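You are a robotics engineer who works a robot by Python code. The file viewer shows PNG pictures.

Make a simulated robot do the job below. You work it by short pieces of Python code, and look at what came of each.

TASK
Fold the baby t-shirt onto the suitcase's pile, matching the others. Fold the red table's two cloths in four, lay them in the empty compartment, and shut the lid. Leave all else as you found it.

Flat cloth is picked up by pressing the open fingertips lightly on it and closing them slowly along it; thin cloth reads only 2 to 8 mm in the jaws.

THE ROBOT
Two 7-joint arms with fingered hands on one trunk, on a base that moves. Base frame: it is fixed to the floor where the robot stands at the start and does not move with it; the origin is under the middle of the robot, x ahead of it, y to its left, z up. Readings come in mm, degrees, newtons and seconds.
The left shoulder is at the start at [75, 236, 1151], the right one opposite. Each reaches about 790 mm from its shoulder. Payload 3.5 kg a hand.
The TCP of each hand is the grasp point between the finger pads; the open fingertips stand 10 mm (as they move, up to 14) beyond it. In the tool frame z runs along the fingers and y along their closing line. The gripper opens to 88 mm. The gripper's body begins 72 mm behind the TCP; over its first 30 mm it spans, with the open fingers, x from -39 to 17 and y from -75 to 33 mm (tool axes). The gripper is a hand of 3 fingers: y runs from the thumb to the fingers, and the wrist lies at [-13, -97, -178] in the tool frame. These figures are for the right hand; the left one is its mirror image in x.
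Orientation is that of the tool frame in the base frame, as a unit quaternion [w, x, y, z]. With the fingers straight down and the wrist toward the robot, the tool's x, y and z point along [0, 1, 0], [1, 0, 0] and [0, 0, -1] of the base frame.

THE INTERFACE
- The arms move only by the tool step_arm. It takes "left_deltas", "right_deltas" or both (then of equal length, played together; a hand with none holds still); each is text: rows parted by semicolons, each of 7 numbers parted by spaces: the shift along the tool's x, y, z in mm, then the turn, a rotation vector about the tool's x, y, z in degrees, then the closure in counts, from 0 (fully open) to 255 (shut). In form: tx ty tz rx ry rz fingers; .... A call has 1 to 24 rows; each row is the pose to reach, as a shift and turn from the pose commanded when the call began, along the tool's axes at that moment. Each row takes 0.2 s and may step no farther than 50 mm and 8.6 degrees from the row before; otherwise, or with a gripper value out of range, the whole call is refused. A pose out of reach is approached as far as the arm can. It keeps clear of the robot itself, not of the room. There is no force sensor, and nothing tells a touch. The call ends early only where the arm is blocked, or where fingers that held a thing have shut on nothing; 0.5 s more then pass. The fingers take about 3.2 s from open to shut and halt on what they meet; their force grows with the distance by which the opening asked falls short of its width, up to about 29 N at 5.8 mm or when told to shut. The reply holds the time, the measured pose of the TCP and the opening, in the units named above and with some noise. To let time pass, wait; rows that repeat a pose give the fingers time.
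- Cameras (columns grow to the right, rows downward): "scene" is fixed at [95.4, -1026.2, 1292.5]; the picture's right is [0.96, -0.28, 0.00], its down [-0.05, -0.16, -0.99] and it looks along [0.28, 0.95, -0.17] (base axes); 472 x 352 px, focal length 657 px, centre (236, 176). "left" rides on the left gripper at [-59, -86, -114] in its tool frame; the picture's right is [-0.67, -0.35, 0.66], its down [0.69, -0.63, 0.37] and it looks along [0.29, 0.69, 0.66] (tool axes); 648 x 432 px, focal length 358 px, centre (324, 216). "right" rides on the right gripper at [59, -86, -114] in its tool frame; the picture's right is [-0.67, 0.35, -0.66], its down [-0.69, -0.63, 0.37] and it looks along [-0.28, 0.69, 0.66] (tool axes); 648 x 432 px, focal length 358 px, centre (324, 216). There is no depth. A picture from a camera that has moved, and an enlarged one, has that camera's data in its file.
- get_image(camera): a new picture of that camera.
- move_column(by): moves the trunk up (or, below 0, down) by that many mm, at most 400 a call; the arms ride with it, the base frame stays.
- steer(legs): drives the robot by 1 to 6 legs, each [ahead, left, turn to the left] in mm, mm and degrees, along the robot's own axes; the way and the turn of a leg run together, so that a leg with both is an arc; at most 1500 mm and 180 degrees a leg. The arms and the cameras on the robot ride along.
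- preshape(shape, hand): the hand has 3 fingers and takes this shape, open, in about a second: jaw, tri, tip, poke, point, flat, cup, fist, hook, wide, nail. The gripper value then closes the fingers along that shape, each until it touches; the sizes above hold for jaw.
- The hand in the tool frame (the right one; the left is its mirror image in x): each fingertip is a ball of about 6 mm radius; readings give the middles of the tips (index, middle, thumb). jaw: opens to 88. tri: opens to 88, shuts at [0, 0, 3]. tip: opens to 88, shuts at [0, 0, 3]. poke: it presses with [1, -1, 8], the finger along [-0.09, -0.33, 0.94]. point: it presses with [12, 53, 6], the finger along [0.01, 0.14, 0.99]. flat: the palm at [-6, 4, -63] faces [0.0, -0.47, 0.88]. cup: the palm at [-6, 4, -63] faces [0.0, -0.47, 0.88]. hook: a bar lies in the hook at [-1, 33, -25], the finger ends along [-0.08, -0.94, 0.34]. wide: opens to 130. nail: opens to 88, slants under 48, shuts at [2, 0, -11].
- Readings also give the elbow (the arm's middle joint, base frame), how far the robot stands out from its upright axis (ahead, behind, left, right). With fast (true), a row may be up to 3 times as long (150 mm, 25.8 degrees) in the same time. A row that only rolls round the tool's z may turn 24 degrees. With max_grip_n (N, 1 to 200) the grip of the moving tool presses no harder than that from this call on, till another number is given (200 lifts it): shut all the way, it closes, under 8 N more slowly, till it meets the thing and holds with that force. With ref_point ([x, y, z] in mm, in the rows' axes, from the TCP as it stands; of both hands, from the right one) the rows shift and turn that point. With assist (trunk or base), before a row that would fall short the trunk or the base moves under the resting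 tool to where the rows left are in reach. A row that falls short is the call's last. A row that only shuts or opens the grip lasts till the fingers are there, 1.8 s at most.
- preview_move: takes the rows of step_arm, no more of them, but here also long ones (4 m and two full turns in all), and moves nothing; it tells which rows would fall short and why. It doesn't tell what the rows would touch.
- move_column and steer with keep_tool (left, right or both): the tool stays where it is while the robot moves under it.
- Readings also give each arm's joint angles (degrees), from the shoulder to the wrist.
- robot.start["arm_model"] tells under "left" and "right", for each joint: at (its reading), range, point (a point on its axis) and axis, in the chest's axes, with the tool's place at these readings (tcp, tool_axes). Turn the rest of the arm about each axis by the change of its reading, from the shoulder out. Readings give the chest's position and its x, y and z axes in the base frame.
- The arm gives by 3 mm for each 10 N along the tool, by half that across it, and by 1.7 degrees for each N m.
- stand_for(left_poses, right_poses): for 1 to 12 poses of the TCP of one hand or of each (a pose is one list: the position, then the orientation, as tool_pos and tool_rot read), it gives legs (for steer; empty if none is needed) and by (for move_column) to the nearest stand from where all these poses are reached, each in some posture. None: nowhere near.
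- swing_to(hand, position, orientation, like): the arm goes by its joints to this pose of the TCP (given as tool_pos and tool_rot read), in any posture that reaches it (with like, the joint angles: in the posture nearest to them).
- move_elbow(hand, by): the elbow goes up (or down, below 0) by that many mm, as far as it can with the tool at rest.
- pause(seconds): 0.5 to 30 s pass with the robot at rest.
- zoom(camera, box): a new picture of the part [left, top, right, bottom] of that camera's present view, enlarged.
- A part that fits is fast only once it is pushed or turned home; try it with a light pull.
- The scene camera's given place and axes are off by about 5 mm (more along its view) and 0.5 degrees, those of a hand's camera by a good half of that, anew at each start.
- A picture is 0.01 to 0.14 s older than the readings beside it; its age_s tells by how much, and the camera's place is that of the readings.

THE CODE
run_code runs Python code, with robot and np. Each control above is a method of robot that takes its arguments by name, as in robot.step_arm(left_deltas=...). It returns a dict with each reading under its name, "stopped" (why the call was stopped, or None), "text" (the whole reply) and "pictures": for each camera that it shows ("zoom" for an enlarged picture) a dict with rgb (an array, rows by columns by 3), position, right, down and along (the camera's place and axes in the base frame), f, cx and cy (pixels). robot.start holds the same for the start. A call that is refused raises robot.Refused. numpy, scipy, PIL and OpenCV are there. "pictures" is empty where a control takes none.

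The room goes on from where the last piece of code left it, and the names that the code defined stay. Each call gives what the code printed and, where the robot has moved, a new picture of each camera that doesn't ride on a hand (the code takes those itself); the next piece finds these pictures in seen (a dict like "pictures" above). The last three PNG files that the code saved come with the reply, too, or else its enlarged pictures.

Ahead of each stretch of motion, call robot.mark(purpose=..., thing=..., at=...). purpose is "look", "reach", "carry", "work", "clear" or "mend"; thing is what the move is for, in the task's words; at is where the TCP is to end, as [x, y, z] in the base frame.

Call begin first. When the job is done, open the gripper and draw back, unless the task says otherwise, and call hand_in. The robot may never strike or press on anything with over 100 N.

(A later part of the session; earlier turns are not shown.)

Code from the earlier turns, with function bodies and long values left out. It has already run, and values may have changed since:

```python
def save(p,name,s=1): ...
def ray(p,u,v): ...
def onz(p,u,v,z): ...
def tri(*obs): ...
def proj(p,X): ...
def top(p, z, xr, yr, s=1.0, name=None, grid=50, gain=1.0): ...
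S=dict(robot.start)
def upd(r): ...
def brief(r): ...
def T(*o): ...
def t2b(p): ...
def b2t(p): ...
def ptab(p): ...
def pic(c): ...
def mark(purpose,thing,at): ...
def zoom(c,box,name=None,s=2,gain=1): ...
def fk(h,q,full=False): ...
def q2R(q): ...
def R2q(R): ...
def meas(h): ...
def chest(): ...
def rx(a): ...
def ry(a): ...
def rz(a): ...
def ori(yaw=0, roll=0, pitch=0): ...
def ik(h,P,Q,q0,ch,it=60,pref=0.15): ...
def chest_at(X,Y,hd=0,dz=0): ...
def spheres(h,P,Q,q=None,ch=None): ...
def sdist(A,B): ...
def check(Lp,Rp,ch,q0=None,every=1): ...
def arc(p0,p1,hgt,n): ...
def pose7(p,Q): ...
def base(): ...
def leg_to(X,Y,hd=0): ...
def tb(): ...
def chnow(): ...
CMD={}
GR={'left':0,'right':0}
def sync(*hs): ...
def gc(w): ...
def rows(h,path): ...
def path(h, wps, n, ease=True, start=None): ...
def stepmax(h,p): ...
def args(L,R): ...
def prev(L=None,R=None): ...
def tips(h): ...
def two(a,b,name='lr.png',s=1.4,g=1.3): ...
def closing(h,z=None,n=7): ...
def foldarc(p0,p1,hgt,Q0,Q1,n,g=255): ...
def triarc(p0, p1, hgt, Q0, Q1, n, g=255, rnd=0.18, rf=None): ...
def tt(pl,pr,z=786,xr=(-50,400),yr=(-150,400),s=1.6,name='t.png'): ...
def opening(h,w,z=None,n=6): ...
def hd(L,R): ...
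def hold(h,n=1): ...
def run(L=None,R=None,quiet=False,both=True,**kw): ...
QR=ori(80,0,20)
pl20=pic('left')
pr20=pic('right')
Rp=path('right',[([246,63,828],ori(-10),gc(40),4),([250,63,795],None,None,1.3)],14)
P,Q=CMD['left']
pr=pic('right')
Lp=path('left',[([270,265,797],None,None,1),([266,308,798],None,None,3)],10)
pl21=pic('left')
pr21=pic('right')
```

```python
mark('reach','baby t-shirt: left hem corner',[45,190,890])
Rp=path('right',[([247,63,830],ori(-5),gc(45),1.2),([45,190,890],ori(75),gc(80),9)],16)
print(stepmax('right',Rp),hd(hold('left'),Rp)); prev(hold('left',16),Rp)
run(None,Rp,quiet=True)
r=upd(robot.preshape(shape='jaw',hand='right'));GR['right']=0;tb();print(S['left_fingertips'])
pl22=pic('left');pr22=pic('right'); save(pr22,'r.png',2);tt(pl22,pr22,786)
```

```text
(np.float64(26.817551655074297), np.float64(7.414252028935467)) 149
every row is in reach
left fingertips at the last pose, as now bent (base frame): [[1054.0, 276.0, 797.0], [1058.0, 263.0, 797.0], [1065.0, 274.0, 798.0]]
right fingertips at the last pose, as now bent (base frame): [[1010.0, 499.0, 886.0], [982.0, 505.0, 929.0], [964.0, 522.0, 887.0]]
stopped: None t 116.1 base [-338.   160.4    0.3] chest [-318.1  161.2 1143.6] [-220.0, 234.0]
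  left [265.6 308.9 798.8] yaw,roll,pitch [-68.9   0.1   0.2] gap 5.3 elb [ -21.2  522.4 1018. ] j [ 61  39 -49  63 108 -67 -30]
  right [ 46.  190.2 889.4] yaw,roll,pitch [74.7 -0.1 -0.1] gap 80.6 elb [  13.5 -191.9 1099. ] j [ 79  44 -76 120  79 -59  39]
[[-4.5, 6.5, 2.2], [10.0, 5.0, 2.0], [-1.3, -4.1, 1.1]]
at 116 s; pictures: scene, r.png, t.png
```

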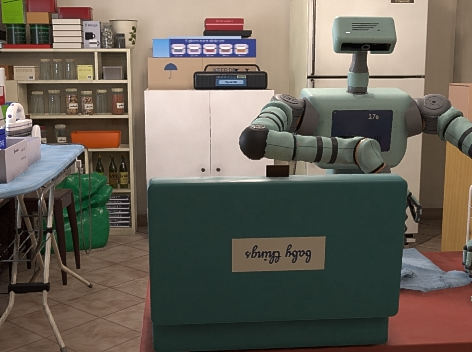

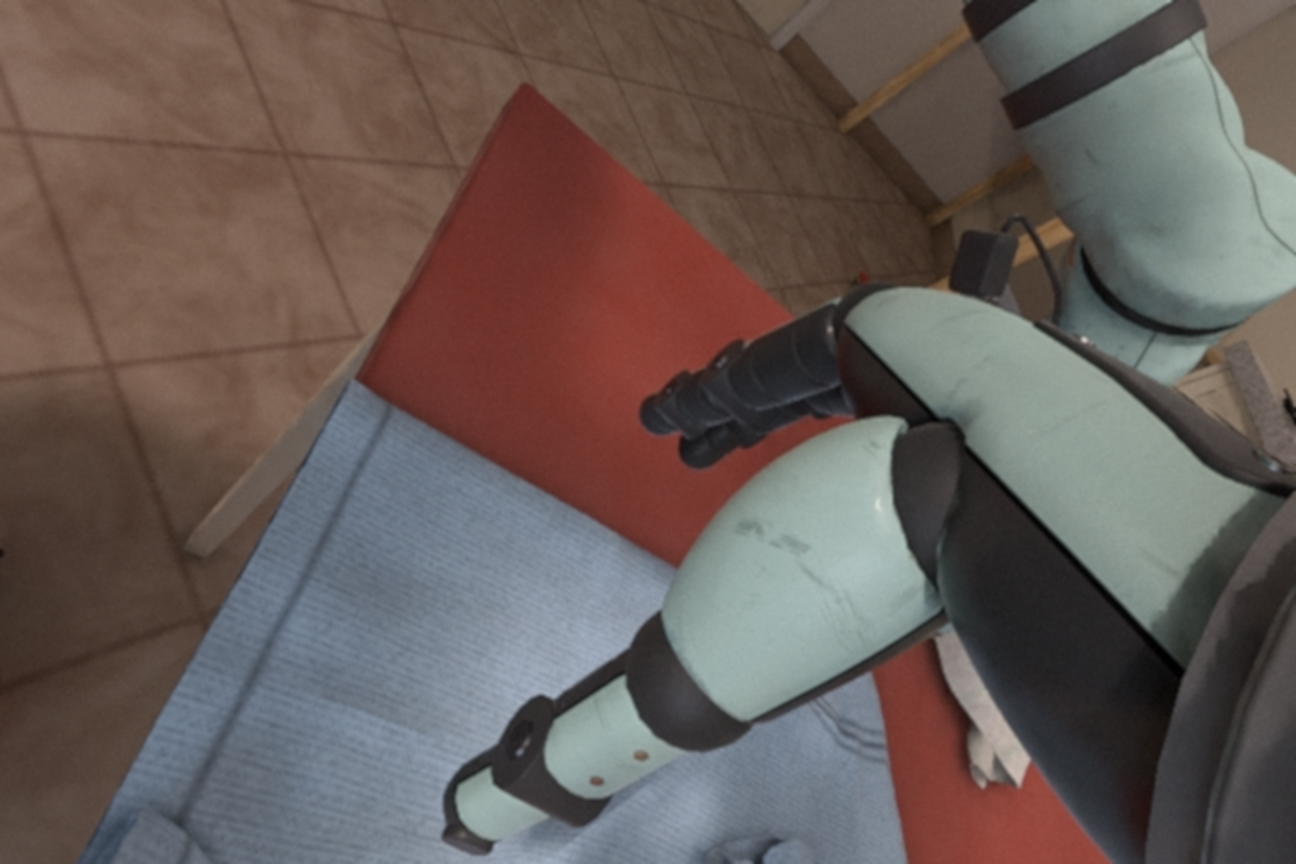

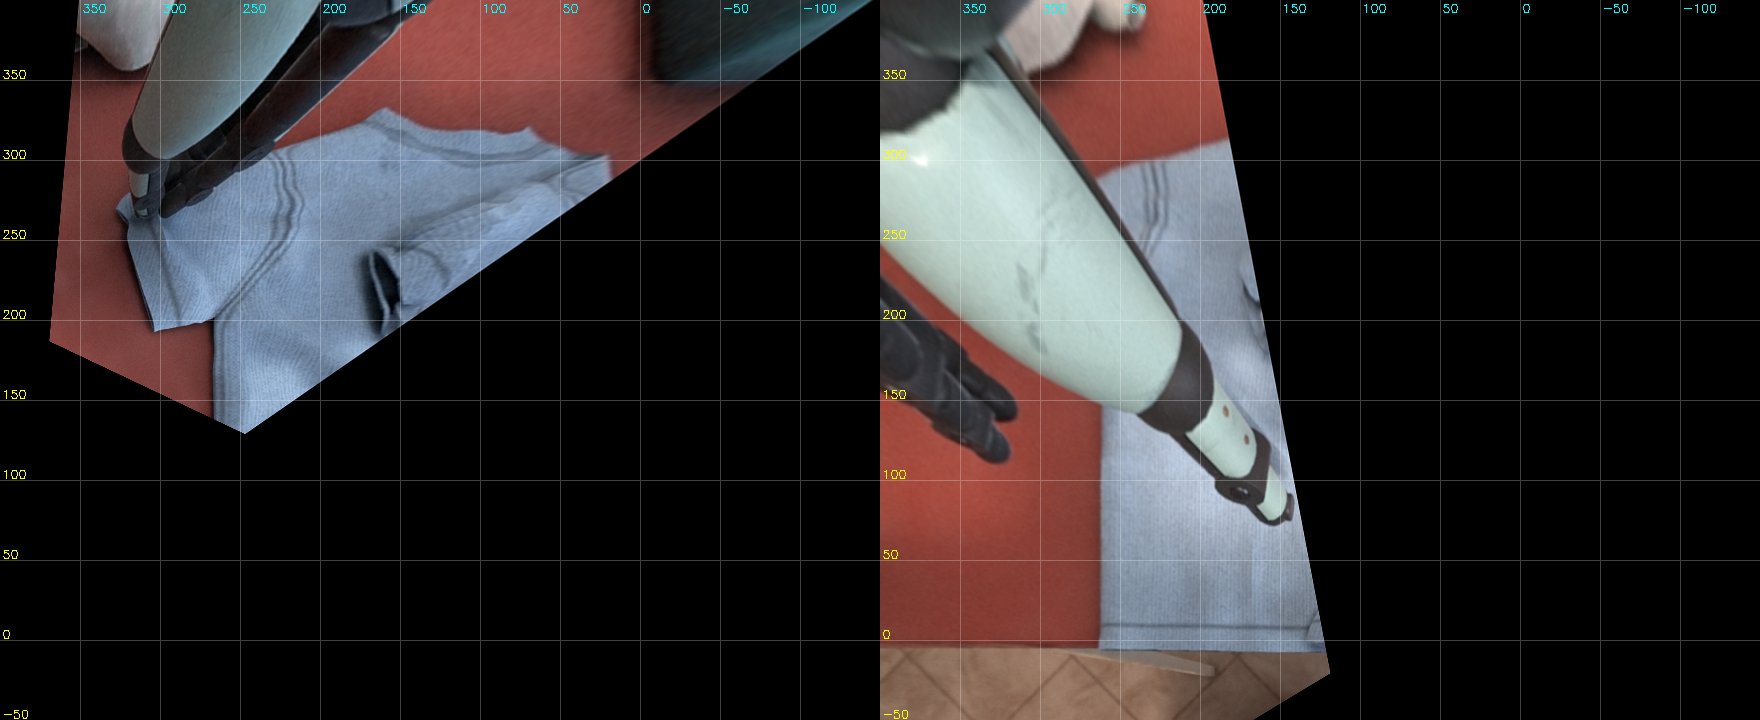

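```python
mark('reach','baby t-shirt: left hem corner',[17,244,789.5])
r=upd(robot.steer(legs=[leg_to(-313,103)],keep_tool='both'));sync();tb();print(S['left_fingertips'])
Rp=path('right',[([18,243,815],ori(88),gc(21),4),([17,243.5,789.8],None,None,1.3)],14)
prev(hold('left',14),Rp)
run(None,Rp); print(tips('right'))
zr=zoom('right',[140,190,380,350],'r0.png')
mark('work','baby t-shirt: pinch the left hem corner',[17,243.5,789.8])
P,Q=CMD['right']
run(None,[(P,Q,g) for g in(215,232,250,250,250,250)]); print(S['left_fingertips'],S['right_fingertips'])
zr=zoom('right',[140,190,380,350],'r.png')
```

```text
stopped: None t 118.3 base [-315.1  104.4   -0.2] chest [-293.5  105.3 1143.6] [-221.0, 234.0]
  left [265.4 310.  799. ] yaw,roll,pitch [-69.2   0.1   0.3] gap 5.3 elb [ -25.2  511.5 1017. ] j [ 54  48 -46  71 112 -69 -32]
  right [ 45.3 192.  889.4] yaw,roll,pitch [74.8 -0.1 -0.3] gap 82.1 elb [  54.1 -191.2 1090. ] j [ 82  32 -78 116  75 -64  50]
[[-4.5, 6.5, 2.2], [10.0, 5.0, 2.0], [-1.3, -4.1, 1.1]]
every row is in reach
left fingertips at the last pose, as now bent (base frame): [[1054.0, 276.0, 797.0], [1058.0, 263.0, 797.0], [1065.0, 274.0, 798.0]]
right fingertips at the last pose, as now bent (base frame): [[1091.0, 522.0, 787.0], [1090.0, 507.0, 787.0], [995.0, 539.0, 789.0]]
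stopped: None t 122.2 base [-315.1  104.4   -0.2] chest [-293.7  104.7 1143.6] [-221.0, 234.0]
  left [265.3 308.3 799.1] yaw,roll,pitch [-69.2   0.1   0.2] gap 5.3 elb [ -24.2  511.7 1017. ] j [ 54  48 -46  71 112 -69 -32]
  right [ 17.  243.3 791.3] yaw,roll,pitch [88.  0. -0.] gap 20.1 elb [  38.4 -136.2 1025. ] j [ 74  19 -85 100  70 -53  28]
   err left [-0.1 -1.6  0.1]   err right [-0.  -0.2  1.5]
[[ 11.8 259.7 787.6]
 [ 26.4 259.6 788.6]
 [ 16.7 226.1 789. ]]
stopped: None t 124.1 base [-315.1  104.4   -0.2] chest [-293.4  104.9 1143.6] [-221.0, 234.0]
  left [265.4 308.4 799.2] yaw,roll,pitch [-69.2   0.1   0.2] gap 5.3 elb [ -24.2  511.7 1017. ] j [ 54  48 -46  72 112 -69 -32]
  right [ 17.2 243.  790.1] yaw,roll,pitch [88.  -0.  -0.2] gap 10.3 elb [  37.7 -137.4 1025. ] j [ 74  19 -85 100  69 -53  28]
   err left [-0.  -1.5  0.2]   err right [ 0.2 -0.5  0.3]
[[-4.5, 6.5, 2.2], [10.0, 5.0, 2.0], [-1.3, -4.1, 1.1]] [[4.7, 5.5, 1.7], [-9.6, 8.1, 2.1], [1.3, -6.0, 0.2]]
at 124 s; pictures: scene, r0.png, r.png
```

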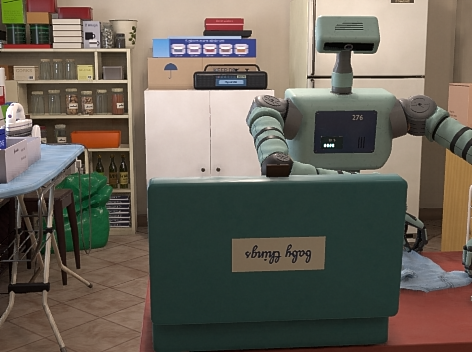

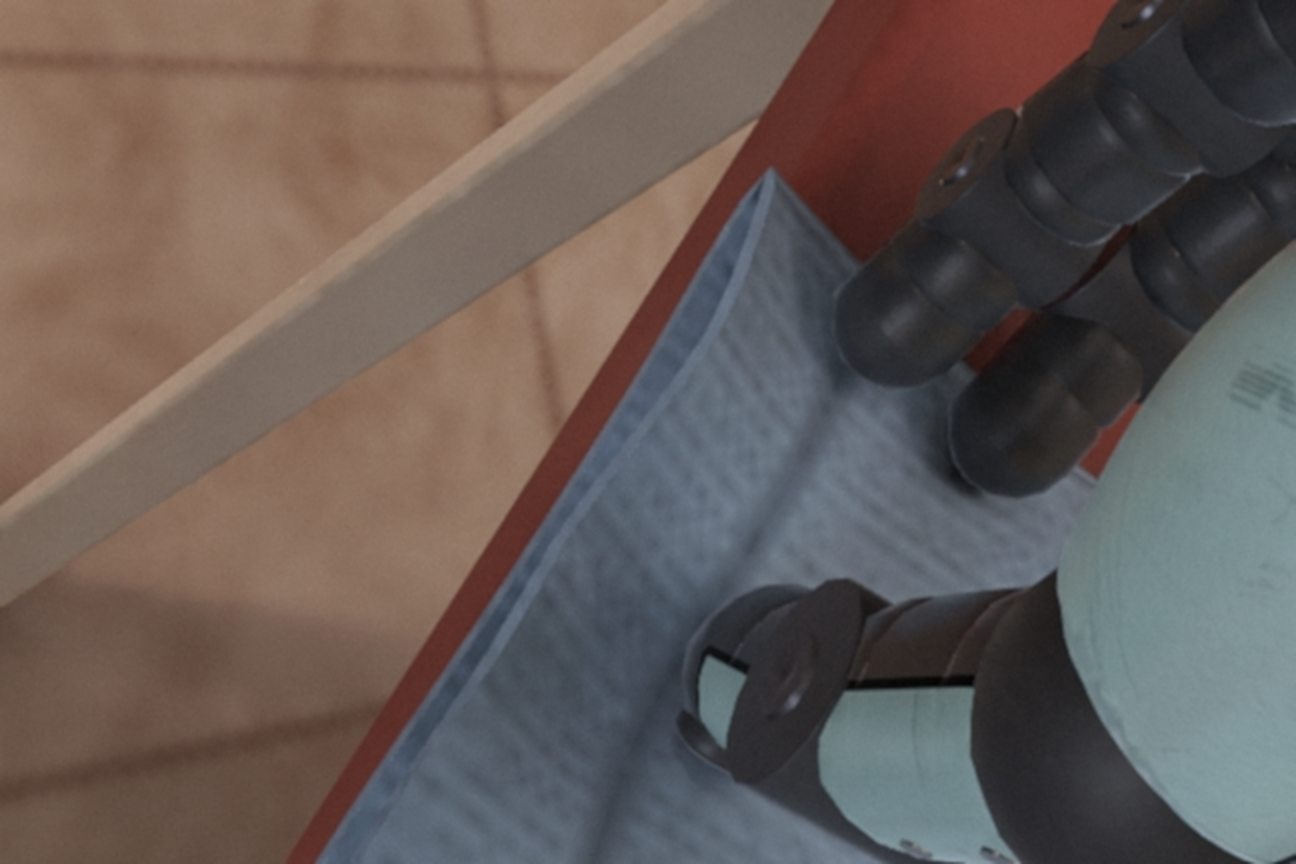

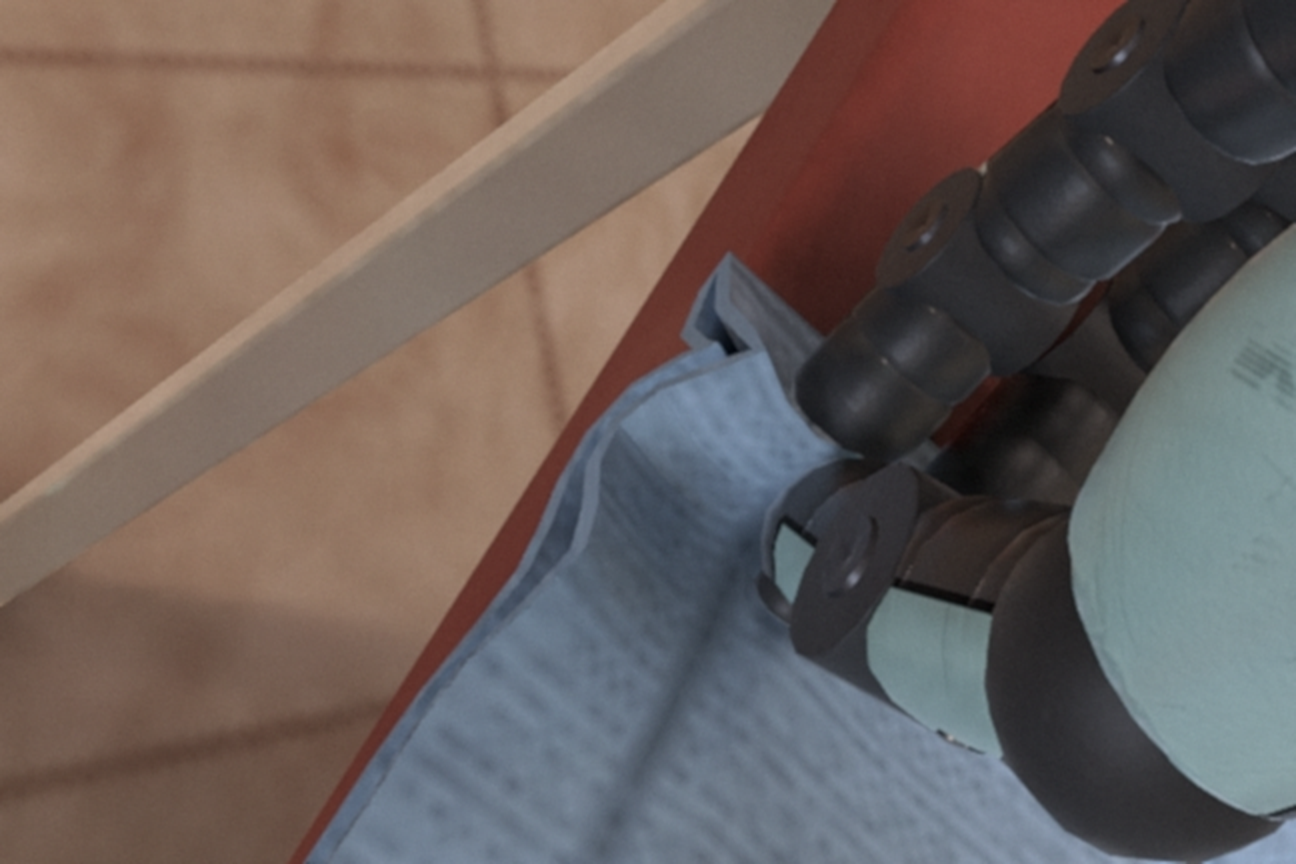

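```python
print(S['t'], CMD['left'][0], CMD['right'][0], GR)
mark('work','baby t-shirt: fold the left side in',[255,88,806])
Lp=path('left',[([263,250,855],rx(12)@ori(-66)),([260,195,895],rx(24)@ori(-64))],10)
Rp=path('right',[([17,222,811],rx(10)@ori(88)),([16,198,829],rx(22)@ori(88))],10)
print(stepmax('left',Lp),stepmax('right',Rp),hd(Lp,Rp)); prev(Lp,Rp)
run(Lp,Rp); print(S['left_fingertips'],S['right_fingertips'])
pl23=pic('left');pr23=pic('right'); save(pl23,'l.png',2);save(pr23,'r.png',2);tt(pl23,pr23,786)
```

```text
124.1 [265.4 310.  799. ] [ 17.  243.5 789.8] {'left': np.float64(250.0), 'right': 250}
(np.float64(19.559442594052403), np.float64(3.3124369369669897)) (np.float64(7.890031784164674), np.float64(2.8595528159684362)) 129
every row is in reach
left fingertips at the last pose, as now bent (base frame): [[943.0, 302.0, 890.0], [948.0, 289.0, 893.0], [953.0, 301.0, 895.0]]
right fingertips at the last pose, as now bent (base frame): [[1007.0, 541.0, 829.0], [1005.0, 527.0, 830.0], [994.0, 540.0, 827.0]]
stopped: None t 127.4 base [-315.1  104.4   -0.2] chest [-293.2  103.7 1143.5] [-221.0, 234.0]
  left [260.1 192.5 895.9] yaw,roll,pitch [-61.8  11.1 -21.4] gap 5.3 elb [  47.4  430.7 1099. ] j [ 80  39 -64  82  97 -88  17]
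  right [ 16.2 196.9 828.5] yaw,roll,pitch [87.7  0.9 22.1] gap 10.3 elb [   2.2 -244.  1002. ] j [ 62  36 -79 115  60 -30  14]
   err left [ 0.1 -2.5  0.9]   err right [ 0.2 -1.1 -0.5]
[[-4.5, 6.5, 2.2], [10.0, 5.0, 2.0], [0.0, -3.9, 0.8]] [[4.7, 5.5, 1.7], [-9.6, 8.1, 2.1], [1.3, -6.0, 0.2]]
at 128 s; pictures: scene, l.png, r.png, t.png
```

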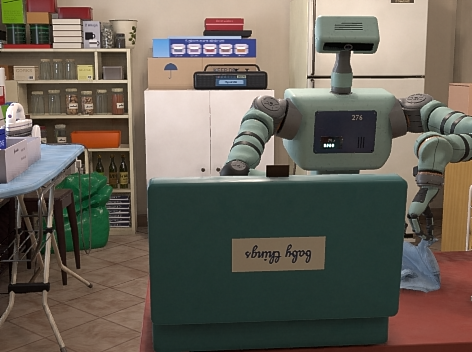

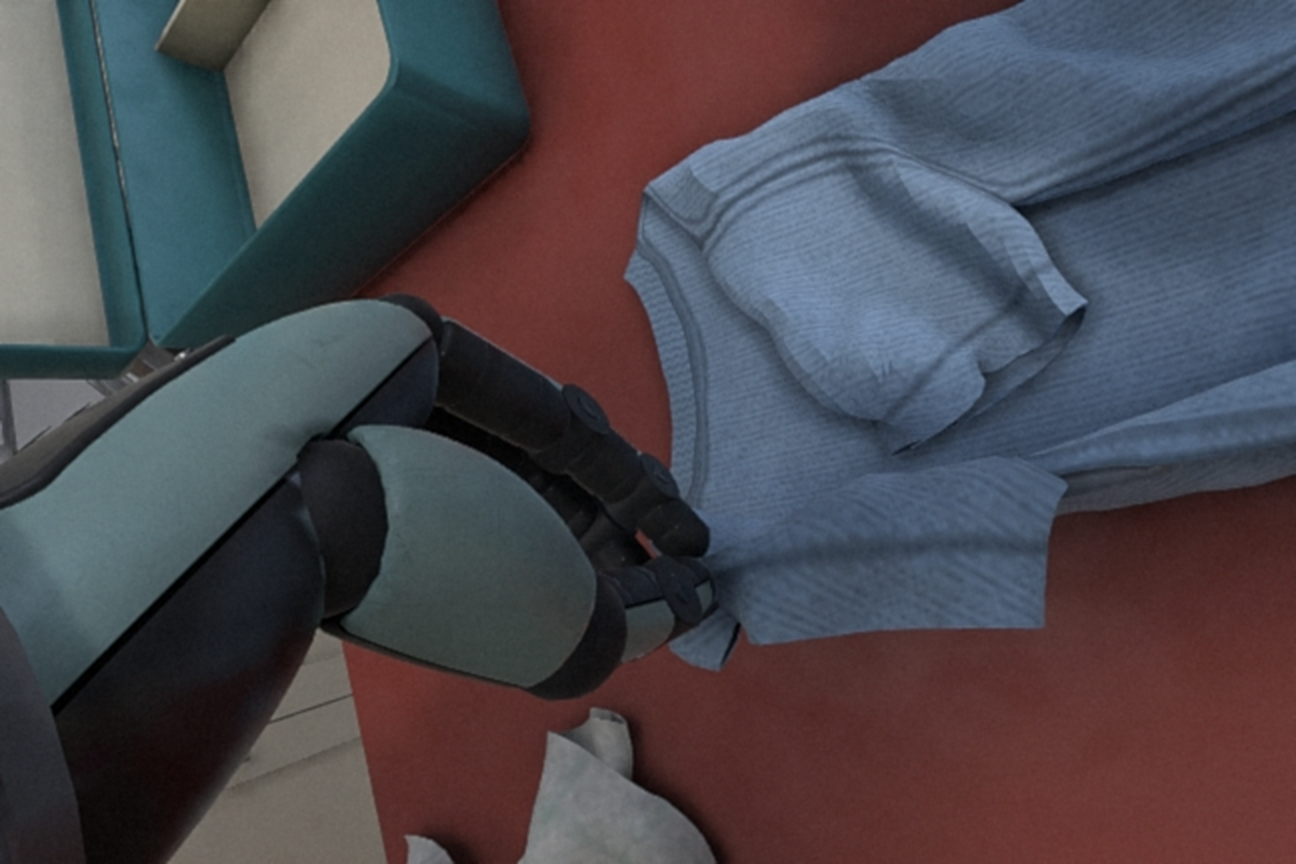

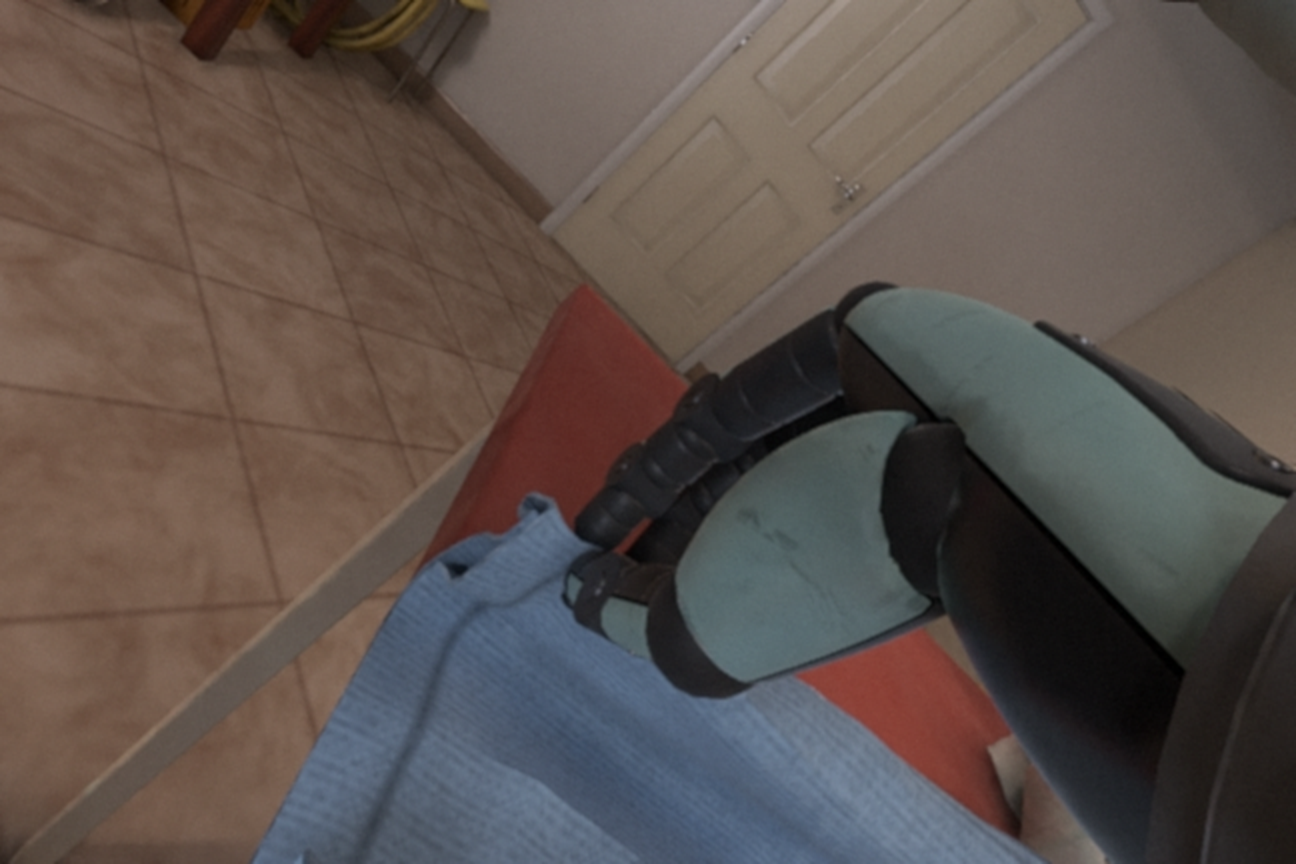

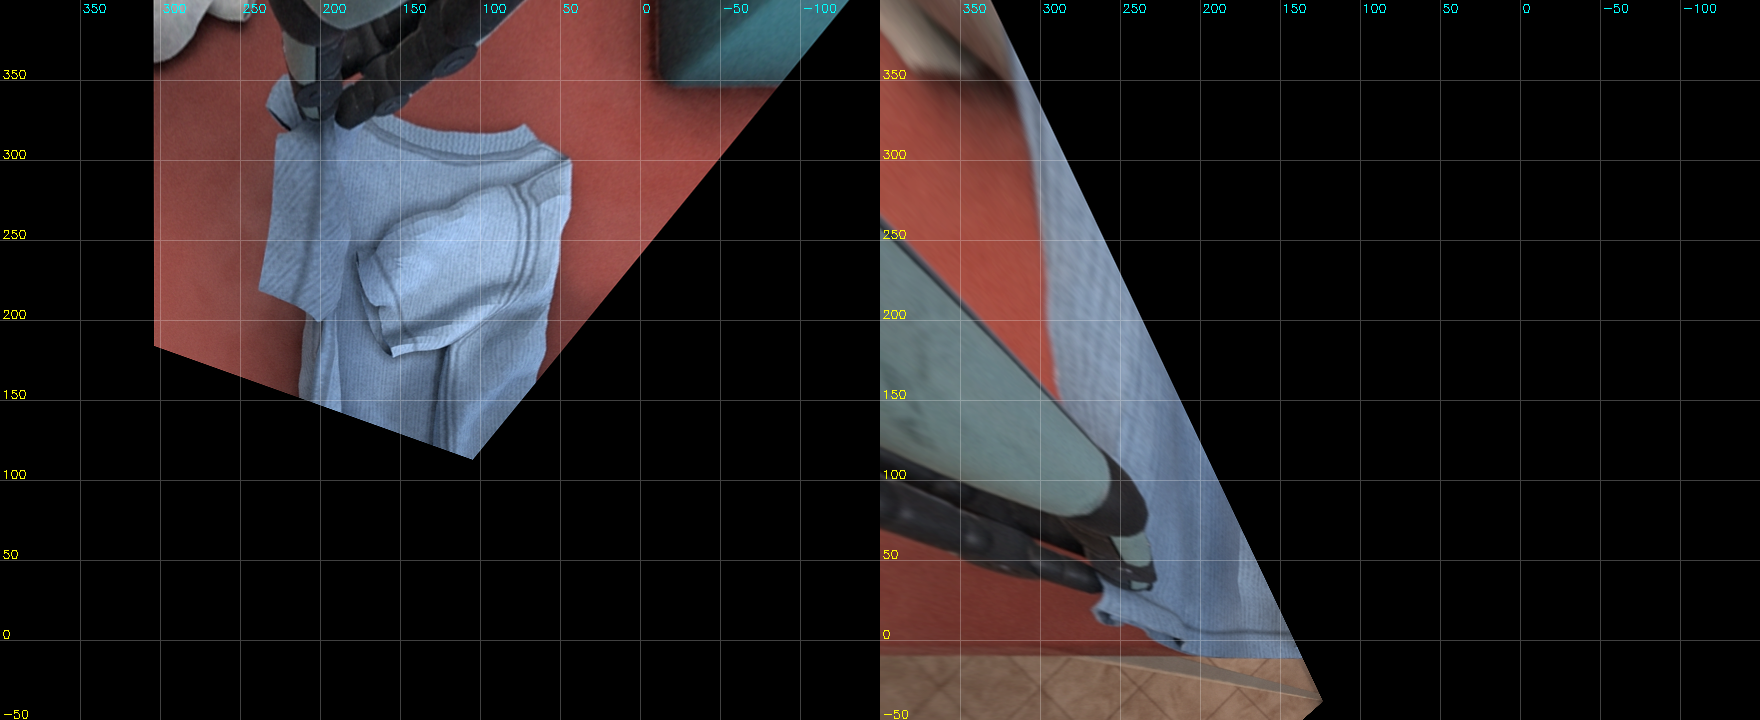

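```python
Lp=path('left',[([257,145,886],rx(36)@ori(-62)),([254,104,853],rx(44)@ori(-62)),([252,90,815],rx(46)@ori(-62))],12)
Rp=path('right',[([16,177,827],rx(30)@ori(88)),([16,164,816],rx(36)@ori(88)),([16,162,804],rx(37)@ori(88))],12)
print(stepmax('left',Lp),stepmax('right',Rp),hd(Lp,Rp)); prev(Lp,Rp)
run(Lp,Rp); print(S['left_fingertips'],S['right_fingertips'])
pl24=pic('left');pr24=pic('right'); save(pl24,'l.png',2);save(pr24,'r.png',2);tt(pl24,pr24,788)
```

```text
(np.float64(19.01238601628702), np.float64(2.928488744553748)) (np.float64(5.93352227304524), np.float64(1.7488530313890147)) 71
every row is in reach
left fingertips at the last pose, as now bent (base frame): [[844.0, 329.0, 807.0], [847.0, 317.0, 813.0], [852.0, 328.0, 817.0]]
right fingertips at the last pose, as now bent (base frame): [[971.0, 548.0, 806.0], [969.0, 534.0, 807.0], [960.0, 547.0, 800.0]]
stopped: None t 130.8 base [-315.1  104.4   -0.2] chest [-293.3  102.5 1143.5] [-221.0, 234.0]
  left [251.9  88.6 814.6] yaw,roll,pitch [-52.8  25.7 -39.3] gap 5.3 elb [  41.2  246.2 1074. ] j [ 87   3 -78  44  89 -95  22]
  right [ 16.7 160.3 803.5] yaw,roll,pitch [87.6  1.5 36.8] gap 10.3 elb [  -2.8 -276.5 1023. ] j [ 64  44 -95 110  56   9  -5]
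   err left [-0.1 -1.4 -0.4]   err right [ 0.7 -1.7 -0.5]
[[-4.5, 6.5, 2.2], [10.0, 5.0, 2.0], [0.0, -3.9, 0.8]] [[4.7, 5.5, 1.7], [-9.6, 8.1, 2.1], [1.3, -6.0, 0.2]]
at 131 s; pictures: scene, l.png, r.png, t.png
```

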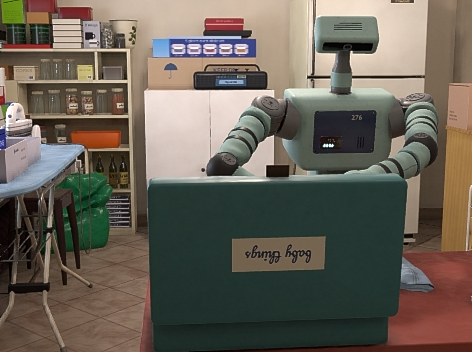

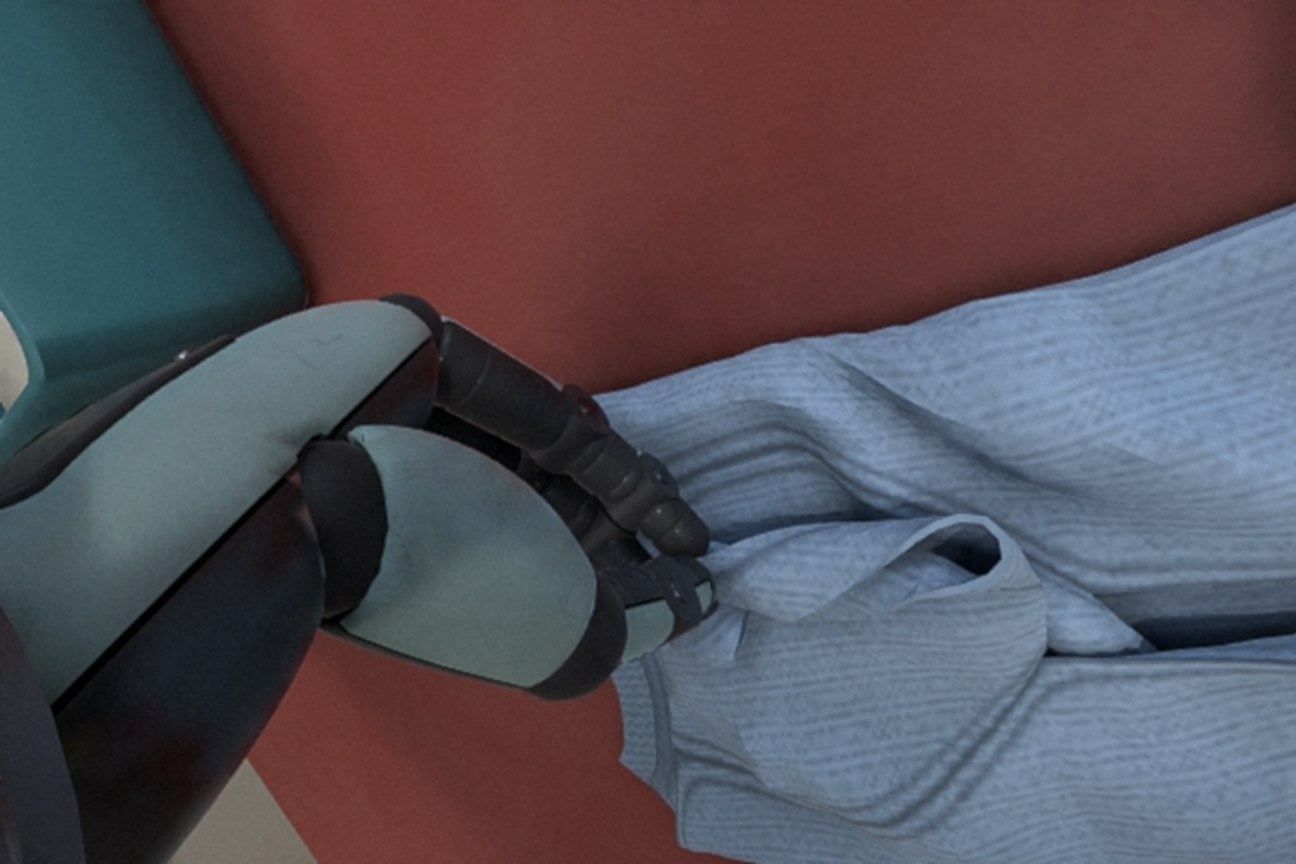

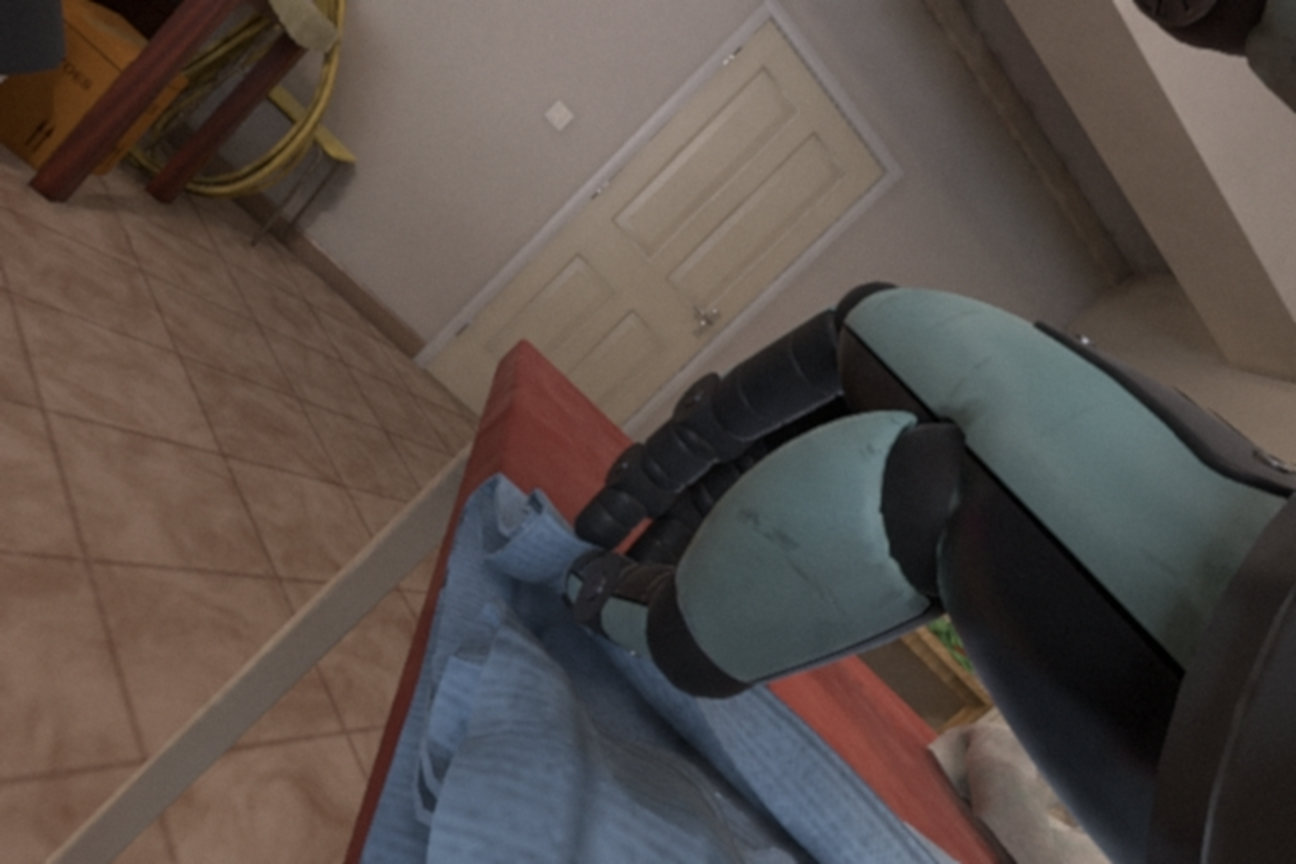

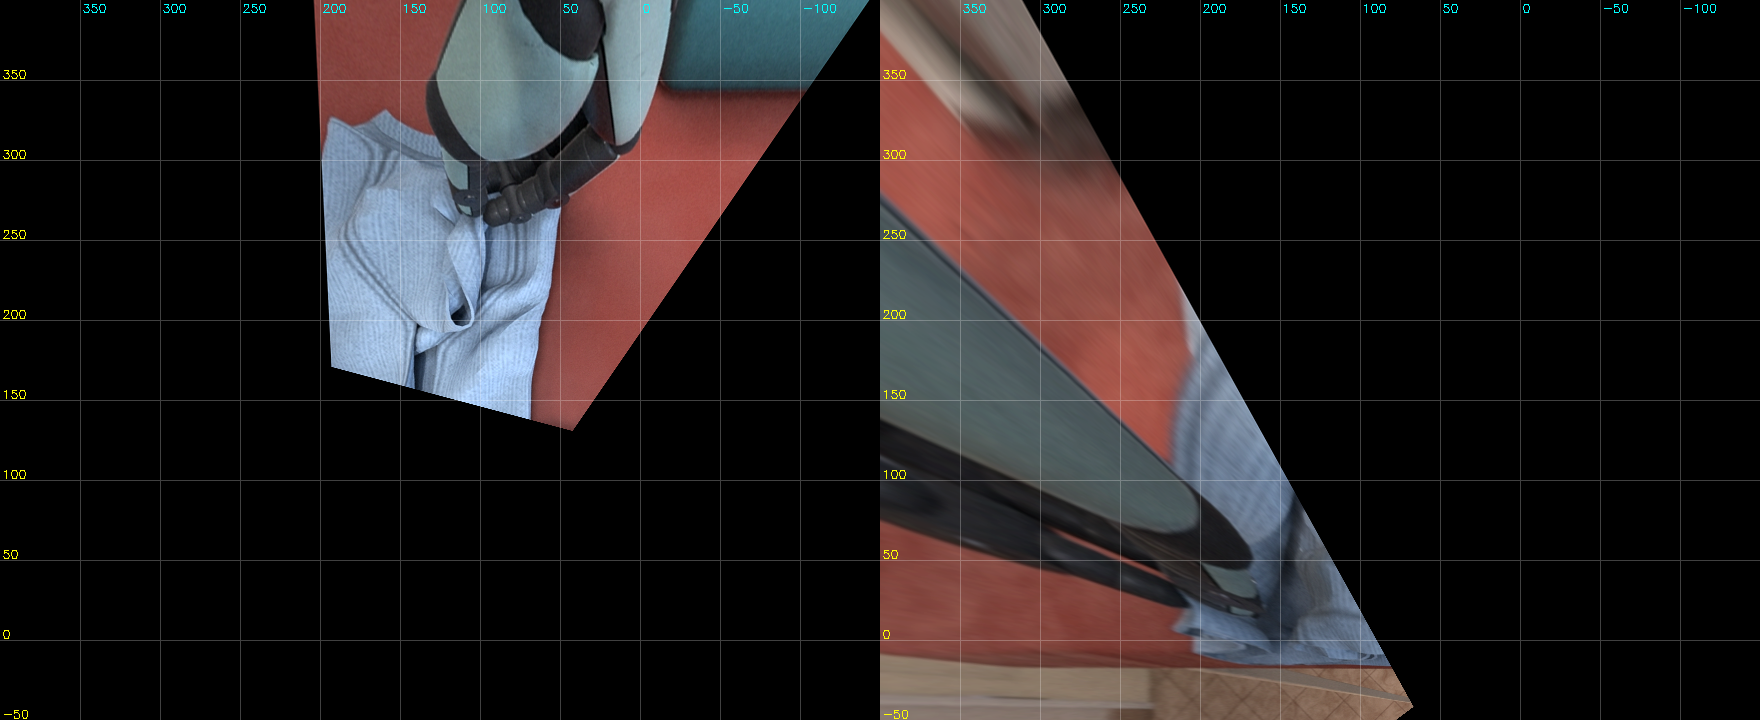

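```python
mark('clear','baby t-shirt: left side',[250,72,845])
Pl,Ql=CMD['left'];Pr,Qr=CMD['right']
Lp=path('left',[([251,86,811],None,250,1),([251,85,811],None,gc(26),3),([249,73,813],None,None,2),([248,70,848],None,None,3)],14,ease=False)
Rp=path('right',[([16,159,804],None,250,1),([16,156,807],None,gc(24),3),([16,136,809],None,None,2),([16,128,842],rx(25)@ori(88),None,3)],14,ease=False)
def fixg(p): return [(P,Q,(250 if g>238 else g)) for P,Q,g in p]
run(fixg(Lp),fixg(Rp)); print(S['left_fingertips'],S['right_fingertips'])
pl25=pic('left');pr25=pic('right'); save(pl25,'l.png',2);save(pr25,'r.png',2);tt(pl25,pr25,788)
```

```text
stopped: None t 135.2 base [-315.1  104.4   -0.2] chest [-293.4  102.4 1143.5] [-221.0, 234.0]
  left [247.7  68.2 847.6] yaw,roll,pitch [-52.6  26.1 -39.8] gap 23.9 elb [  41.3  230.  1095. ] j [ 91   2 -79  42  94 -98  24]
  right [ 16.7 126.8 842.2] yaw,roll,pitch [87.9  0.9 25.2] gap 25.1 elb [ -10.  -307.4 1052. ] j [ 65  52 -85 122  65 -15   3]
   err left [-0.3 -1.8 -0.4]   err right [ 0.7 -1.2  0.2]
[[-5.0, 18.1, 4.3], [9.8, 19.6, 3.9], [0.4, -18.9, 3.4]] [[5.4, 17.8, 2.8], [-9.6, 18.0, 2.8], [-0.2, -18.0, 1.4]]
at 135 s; pictures: scene, l.png, r.png, t.png
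```

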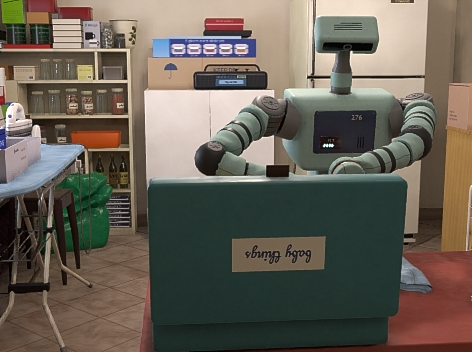

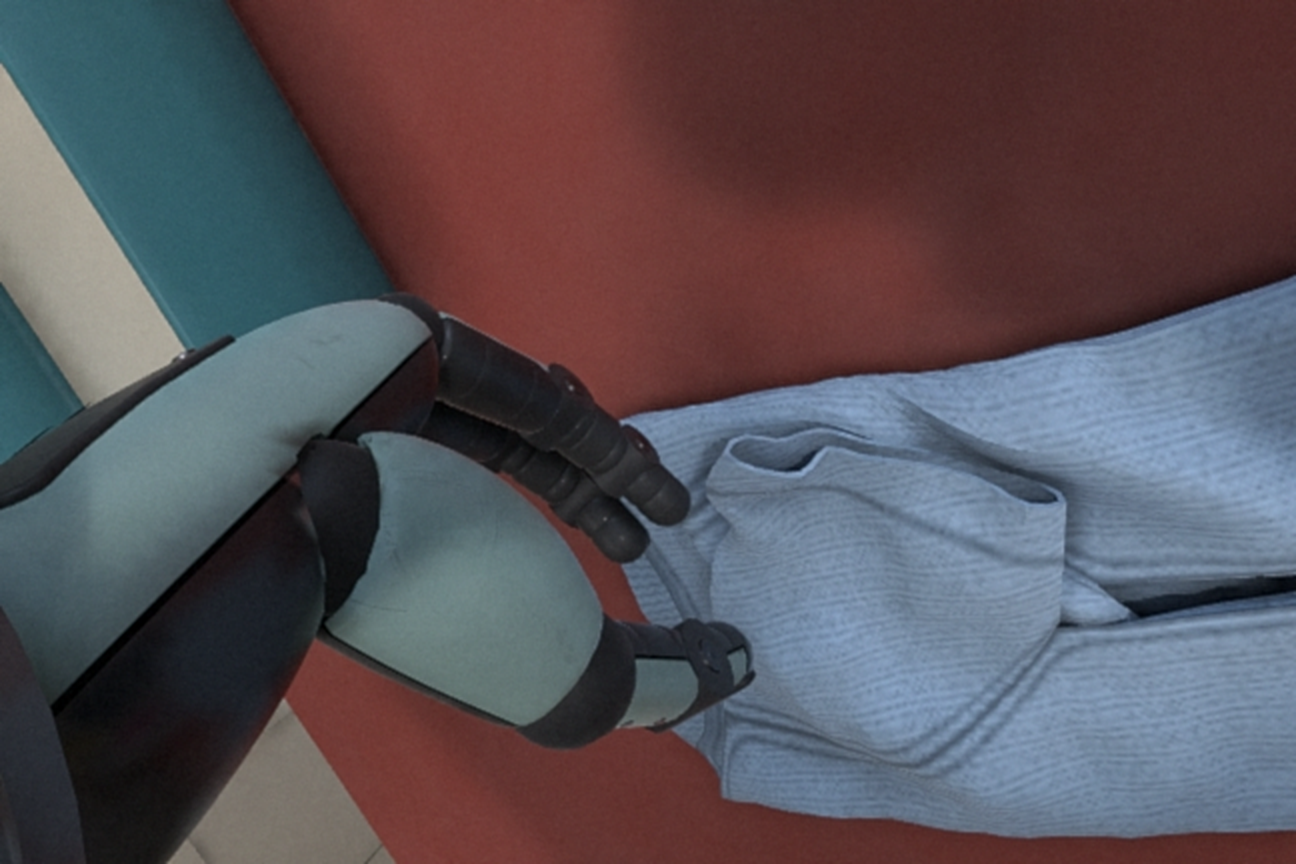

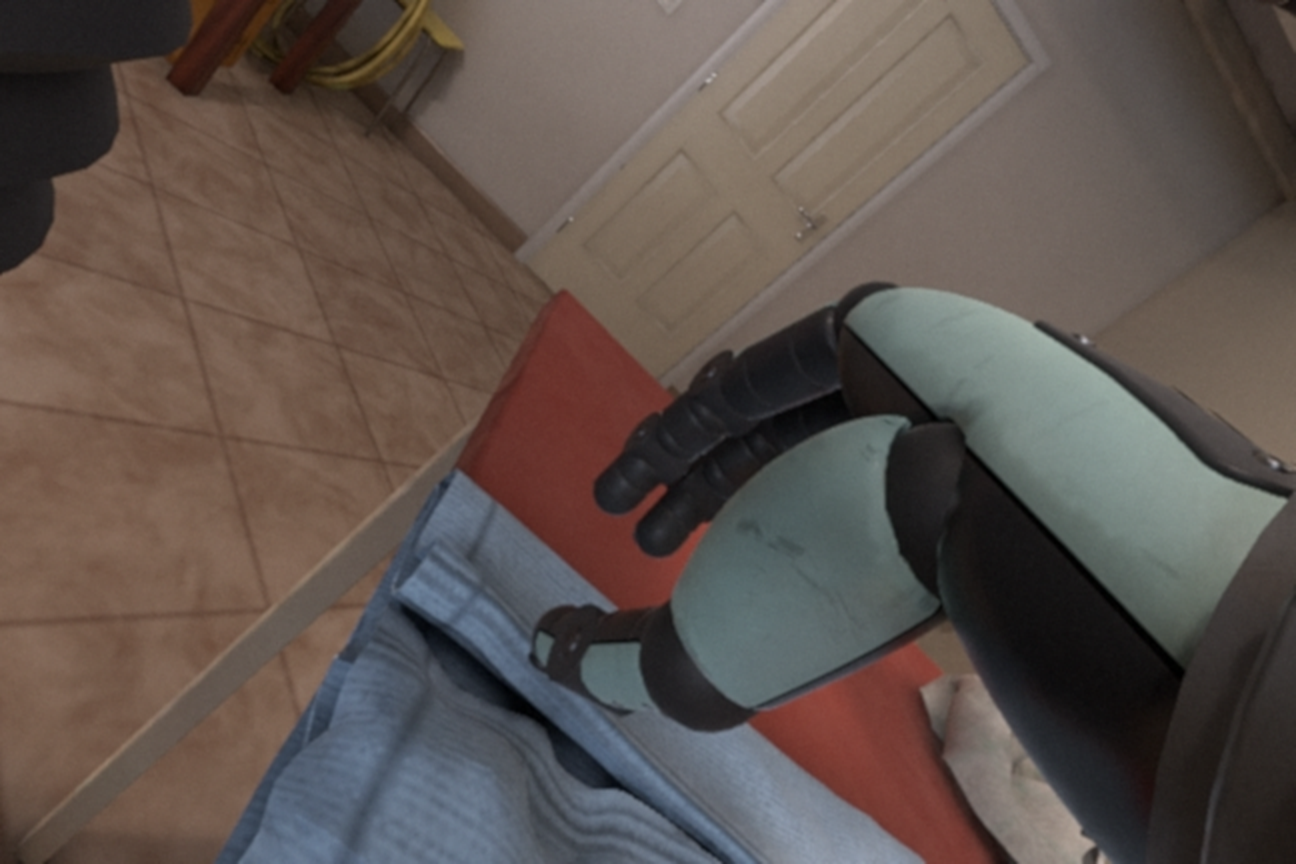

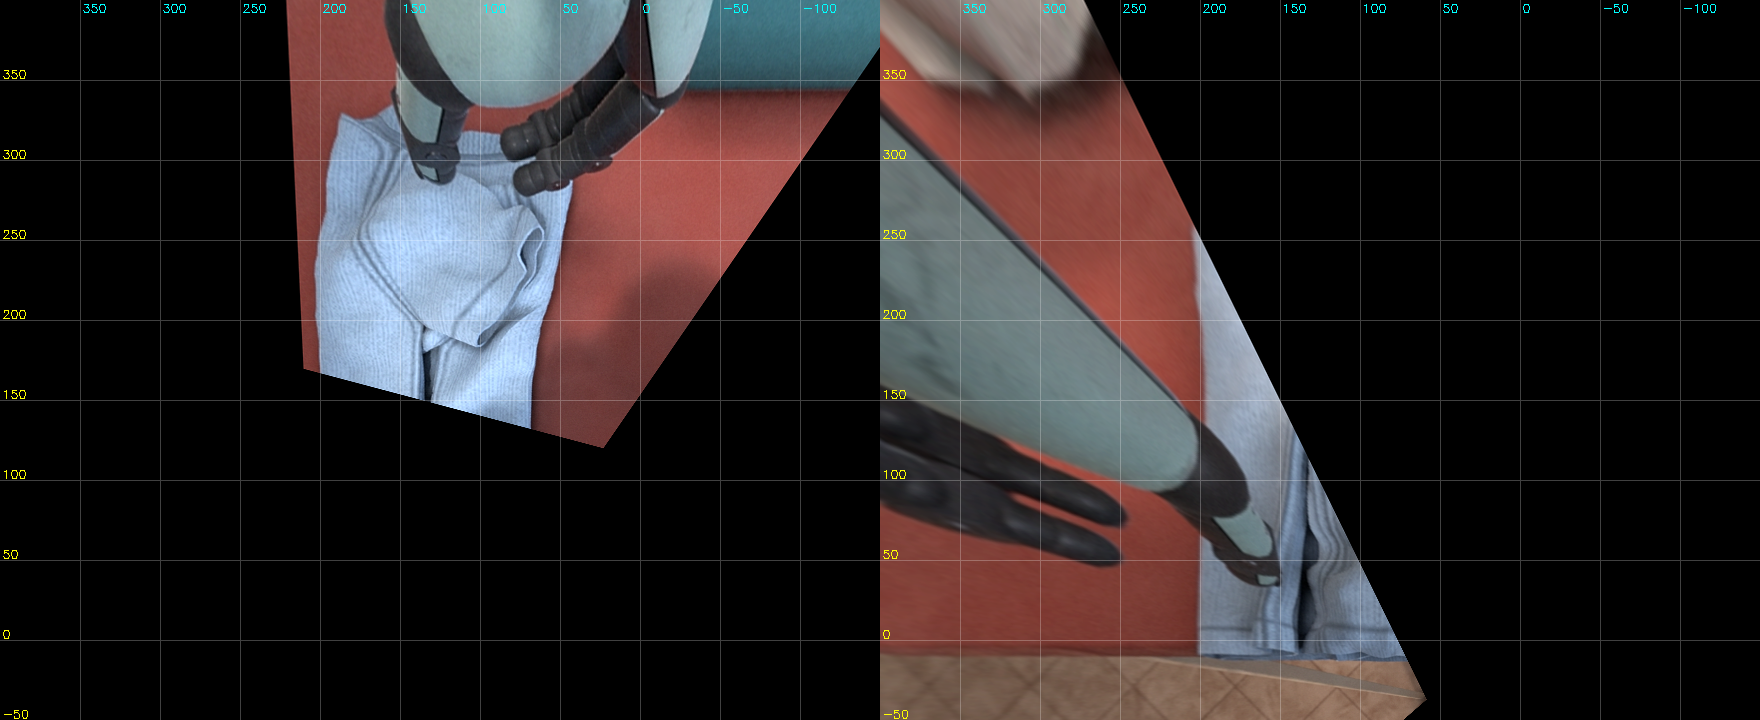

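```python
mark('reach','baby t-shirt: shoulders',[262,200,880])
Lp=path('left',[([250,120,905],rx(25)@ori(-50),None,4),([255,200,970],ori(-28),gc(34),5)],16)
Rp=path('right',[([40,80,895],rx(12)@ori(70),None,4),([245,40,970],ori(28),gc(34),6)],16)
print(stepmax('left',Lp),stepmax('right',Rp),hd(Lp,Rp)); prev(Lp,Rp)
run(Lp,Rp,quiet=True)
pl26=pic('left');pr26=pic('right')
r=upd(robot.move_column(by=-90));sync();tb();print(S['chest axes'],S['stands out'])
pl27=pic('left');pr27=pic('right'); save(pl27,'l.png',2);save(pr27,'r.png',2);tt(pl27,pr27,788,xr=(100,400),yr=(-30,280),s=2.8)
```

```text
(np.float64(14.660698181547609), np.float64(4.884731037678764)) (np.float64(29.99042671643178), np.float64(5.943131328486663)) 47
every row is in reach
left fingertips at the last pose, as now bent (base frame): [[939.0, 292.0, 966.0], [950.0, 283.0, 967.0], [967.0, 318.0, 967.0]]
right fingertips at the last pose, as now bent (base frame): [[811.0, 327.0, 967.0], [797.0, 323.0, 967.0], [795.0, 361.0, 968.0]]
stopped: None t 141.2 base [-315.1  104.4   -0.2] chest [-255.4  103.7 1045.9] [-131.0, 324.0]
  left [253.6 197.6 882.1] yaw,roll,pitch [-28.    0.1   0.1] gap 32.7 elb [  49.8  513.7 1030. ] j [ 85  59 -58 112  86 -83  70]
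  right [243.8  39.  882.2] yaw,roll,pitch [28.1  0.2  0.1] gap 34.2 elb [  61.5 -287.6 1041. ] j [ 90  56 -63 112  85 -82  75]
[[-0.1841, -0.9438, -0.2745], [0.9815, -0.1914, -0.0001], [-0.0524, -0.2694, 0.9616]] [620.0, 250.0, 480.0, 450.0]
at 141 s; pictures: scene, l.png, r.png, t.png
```

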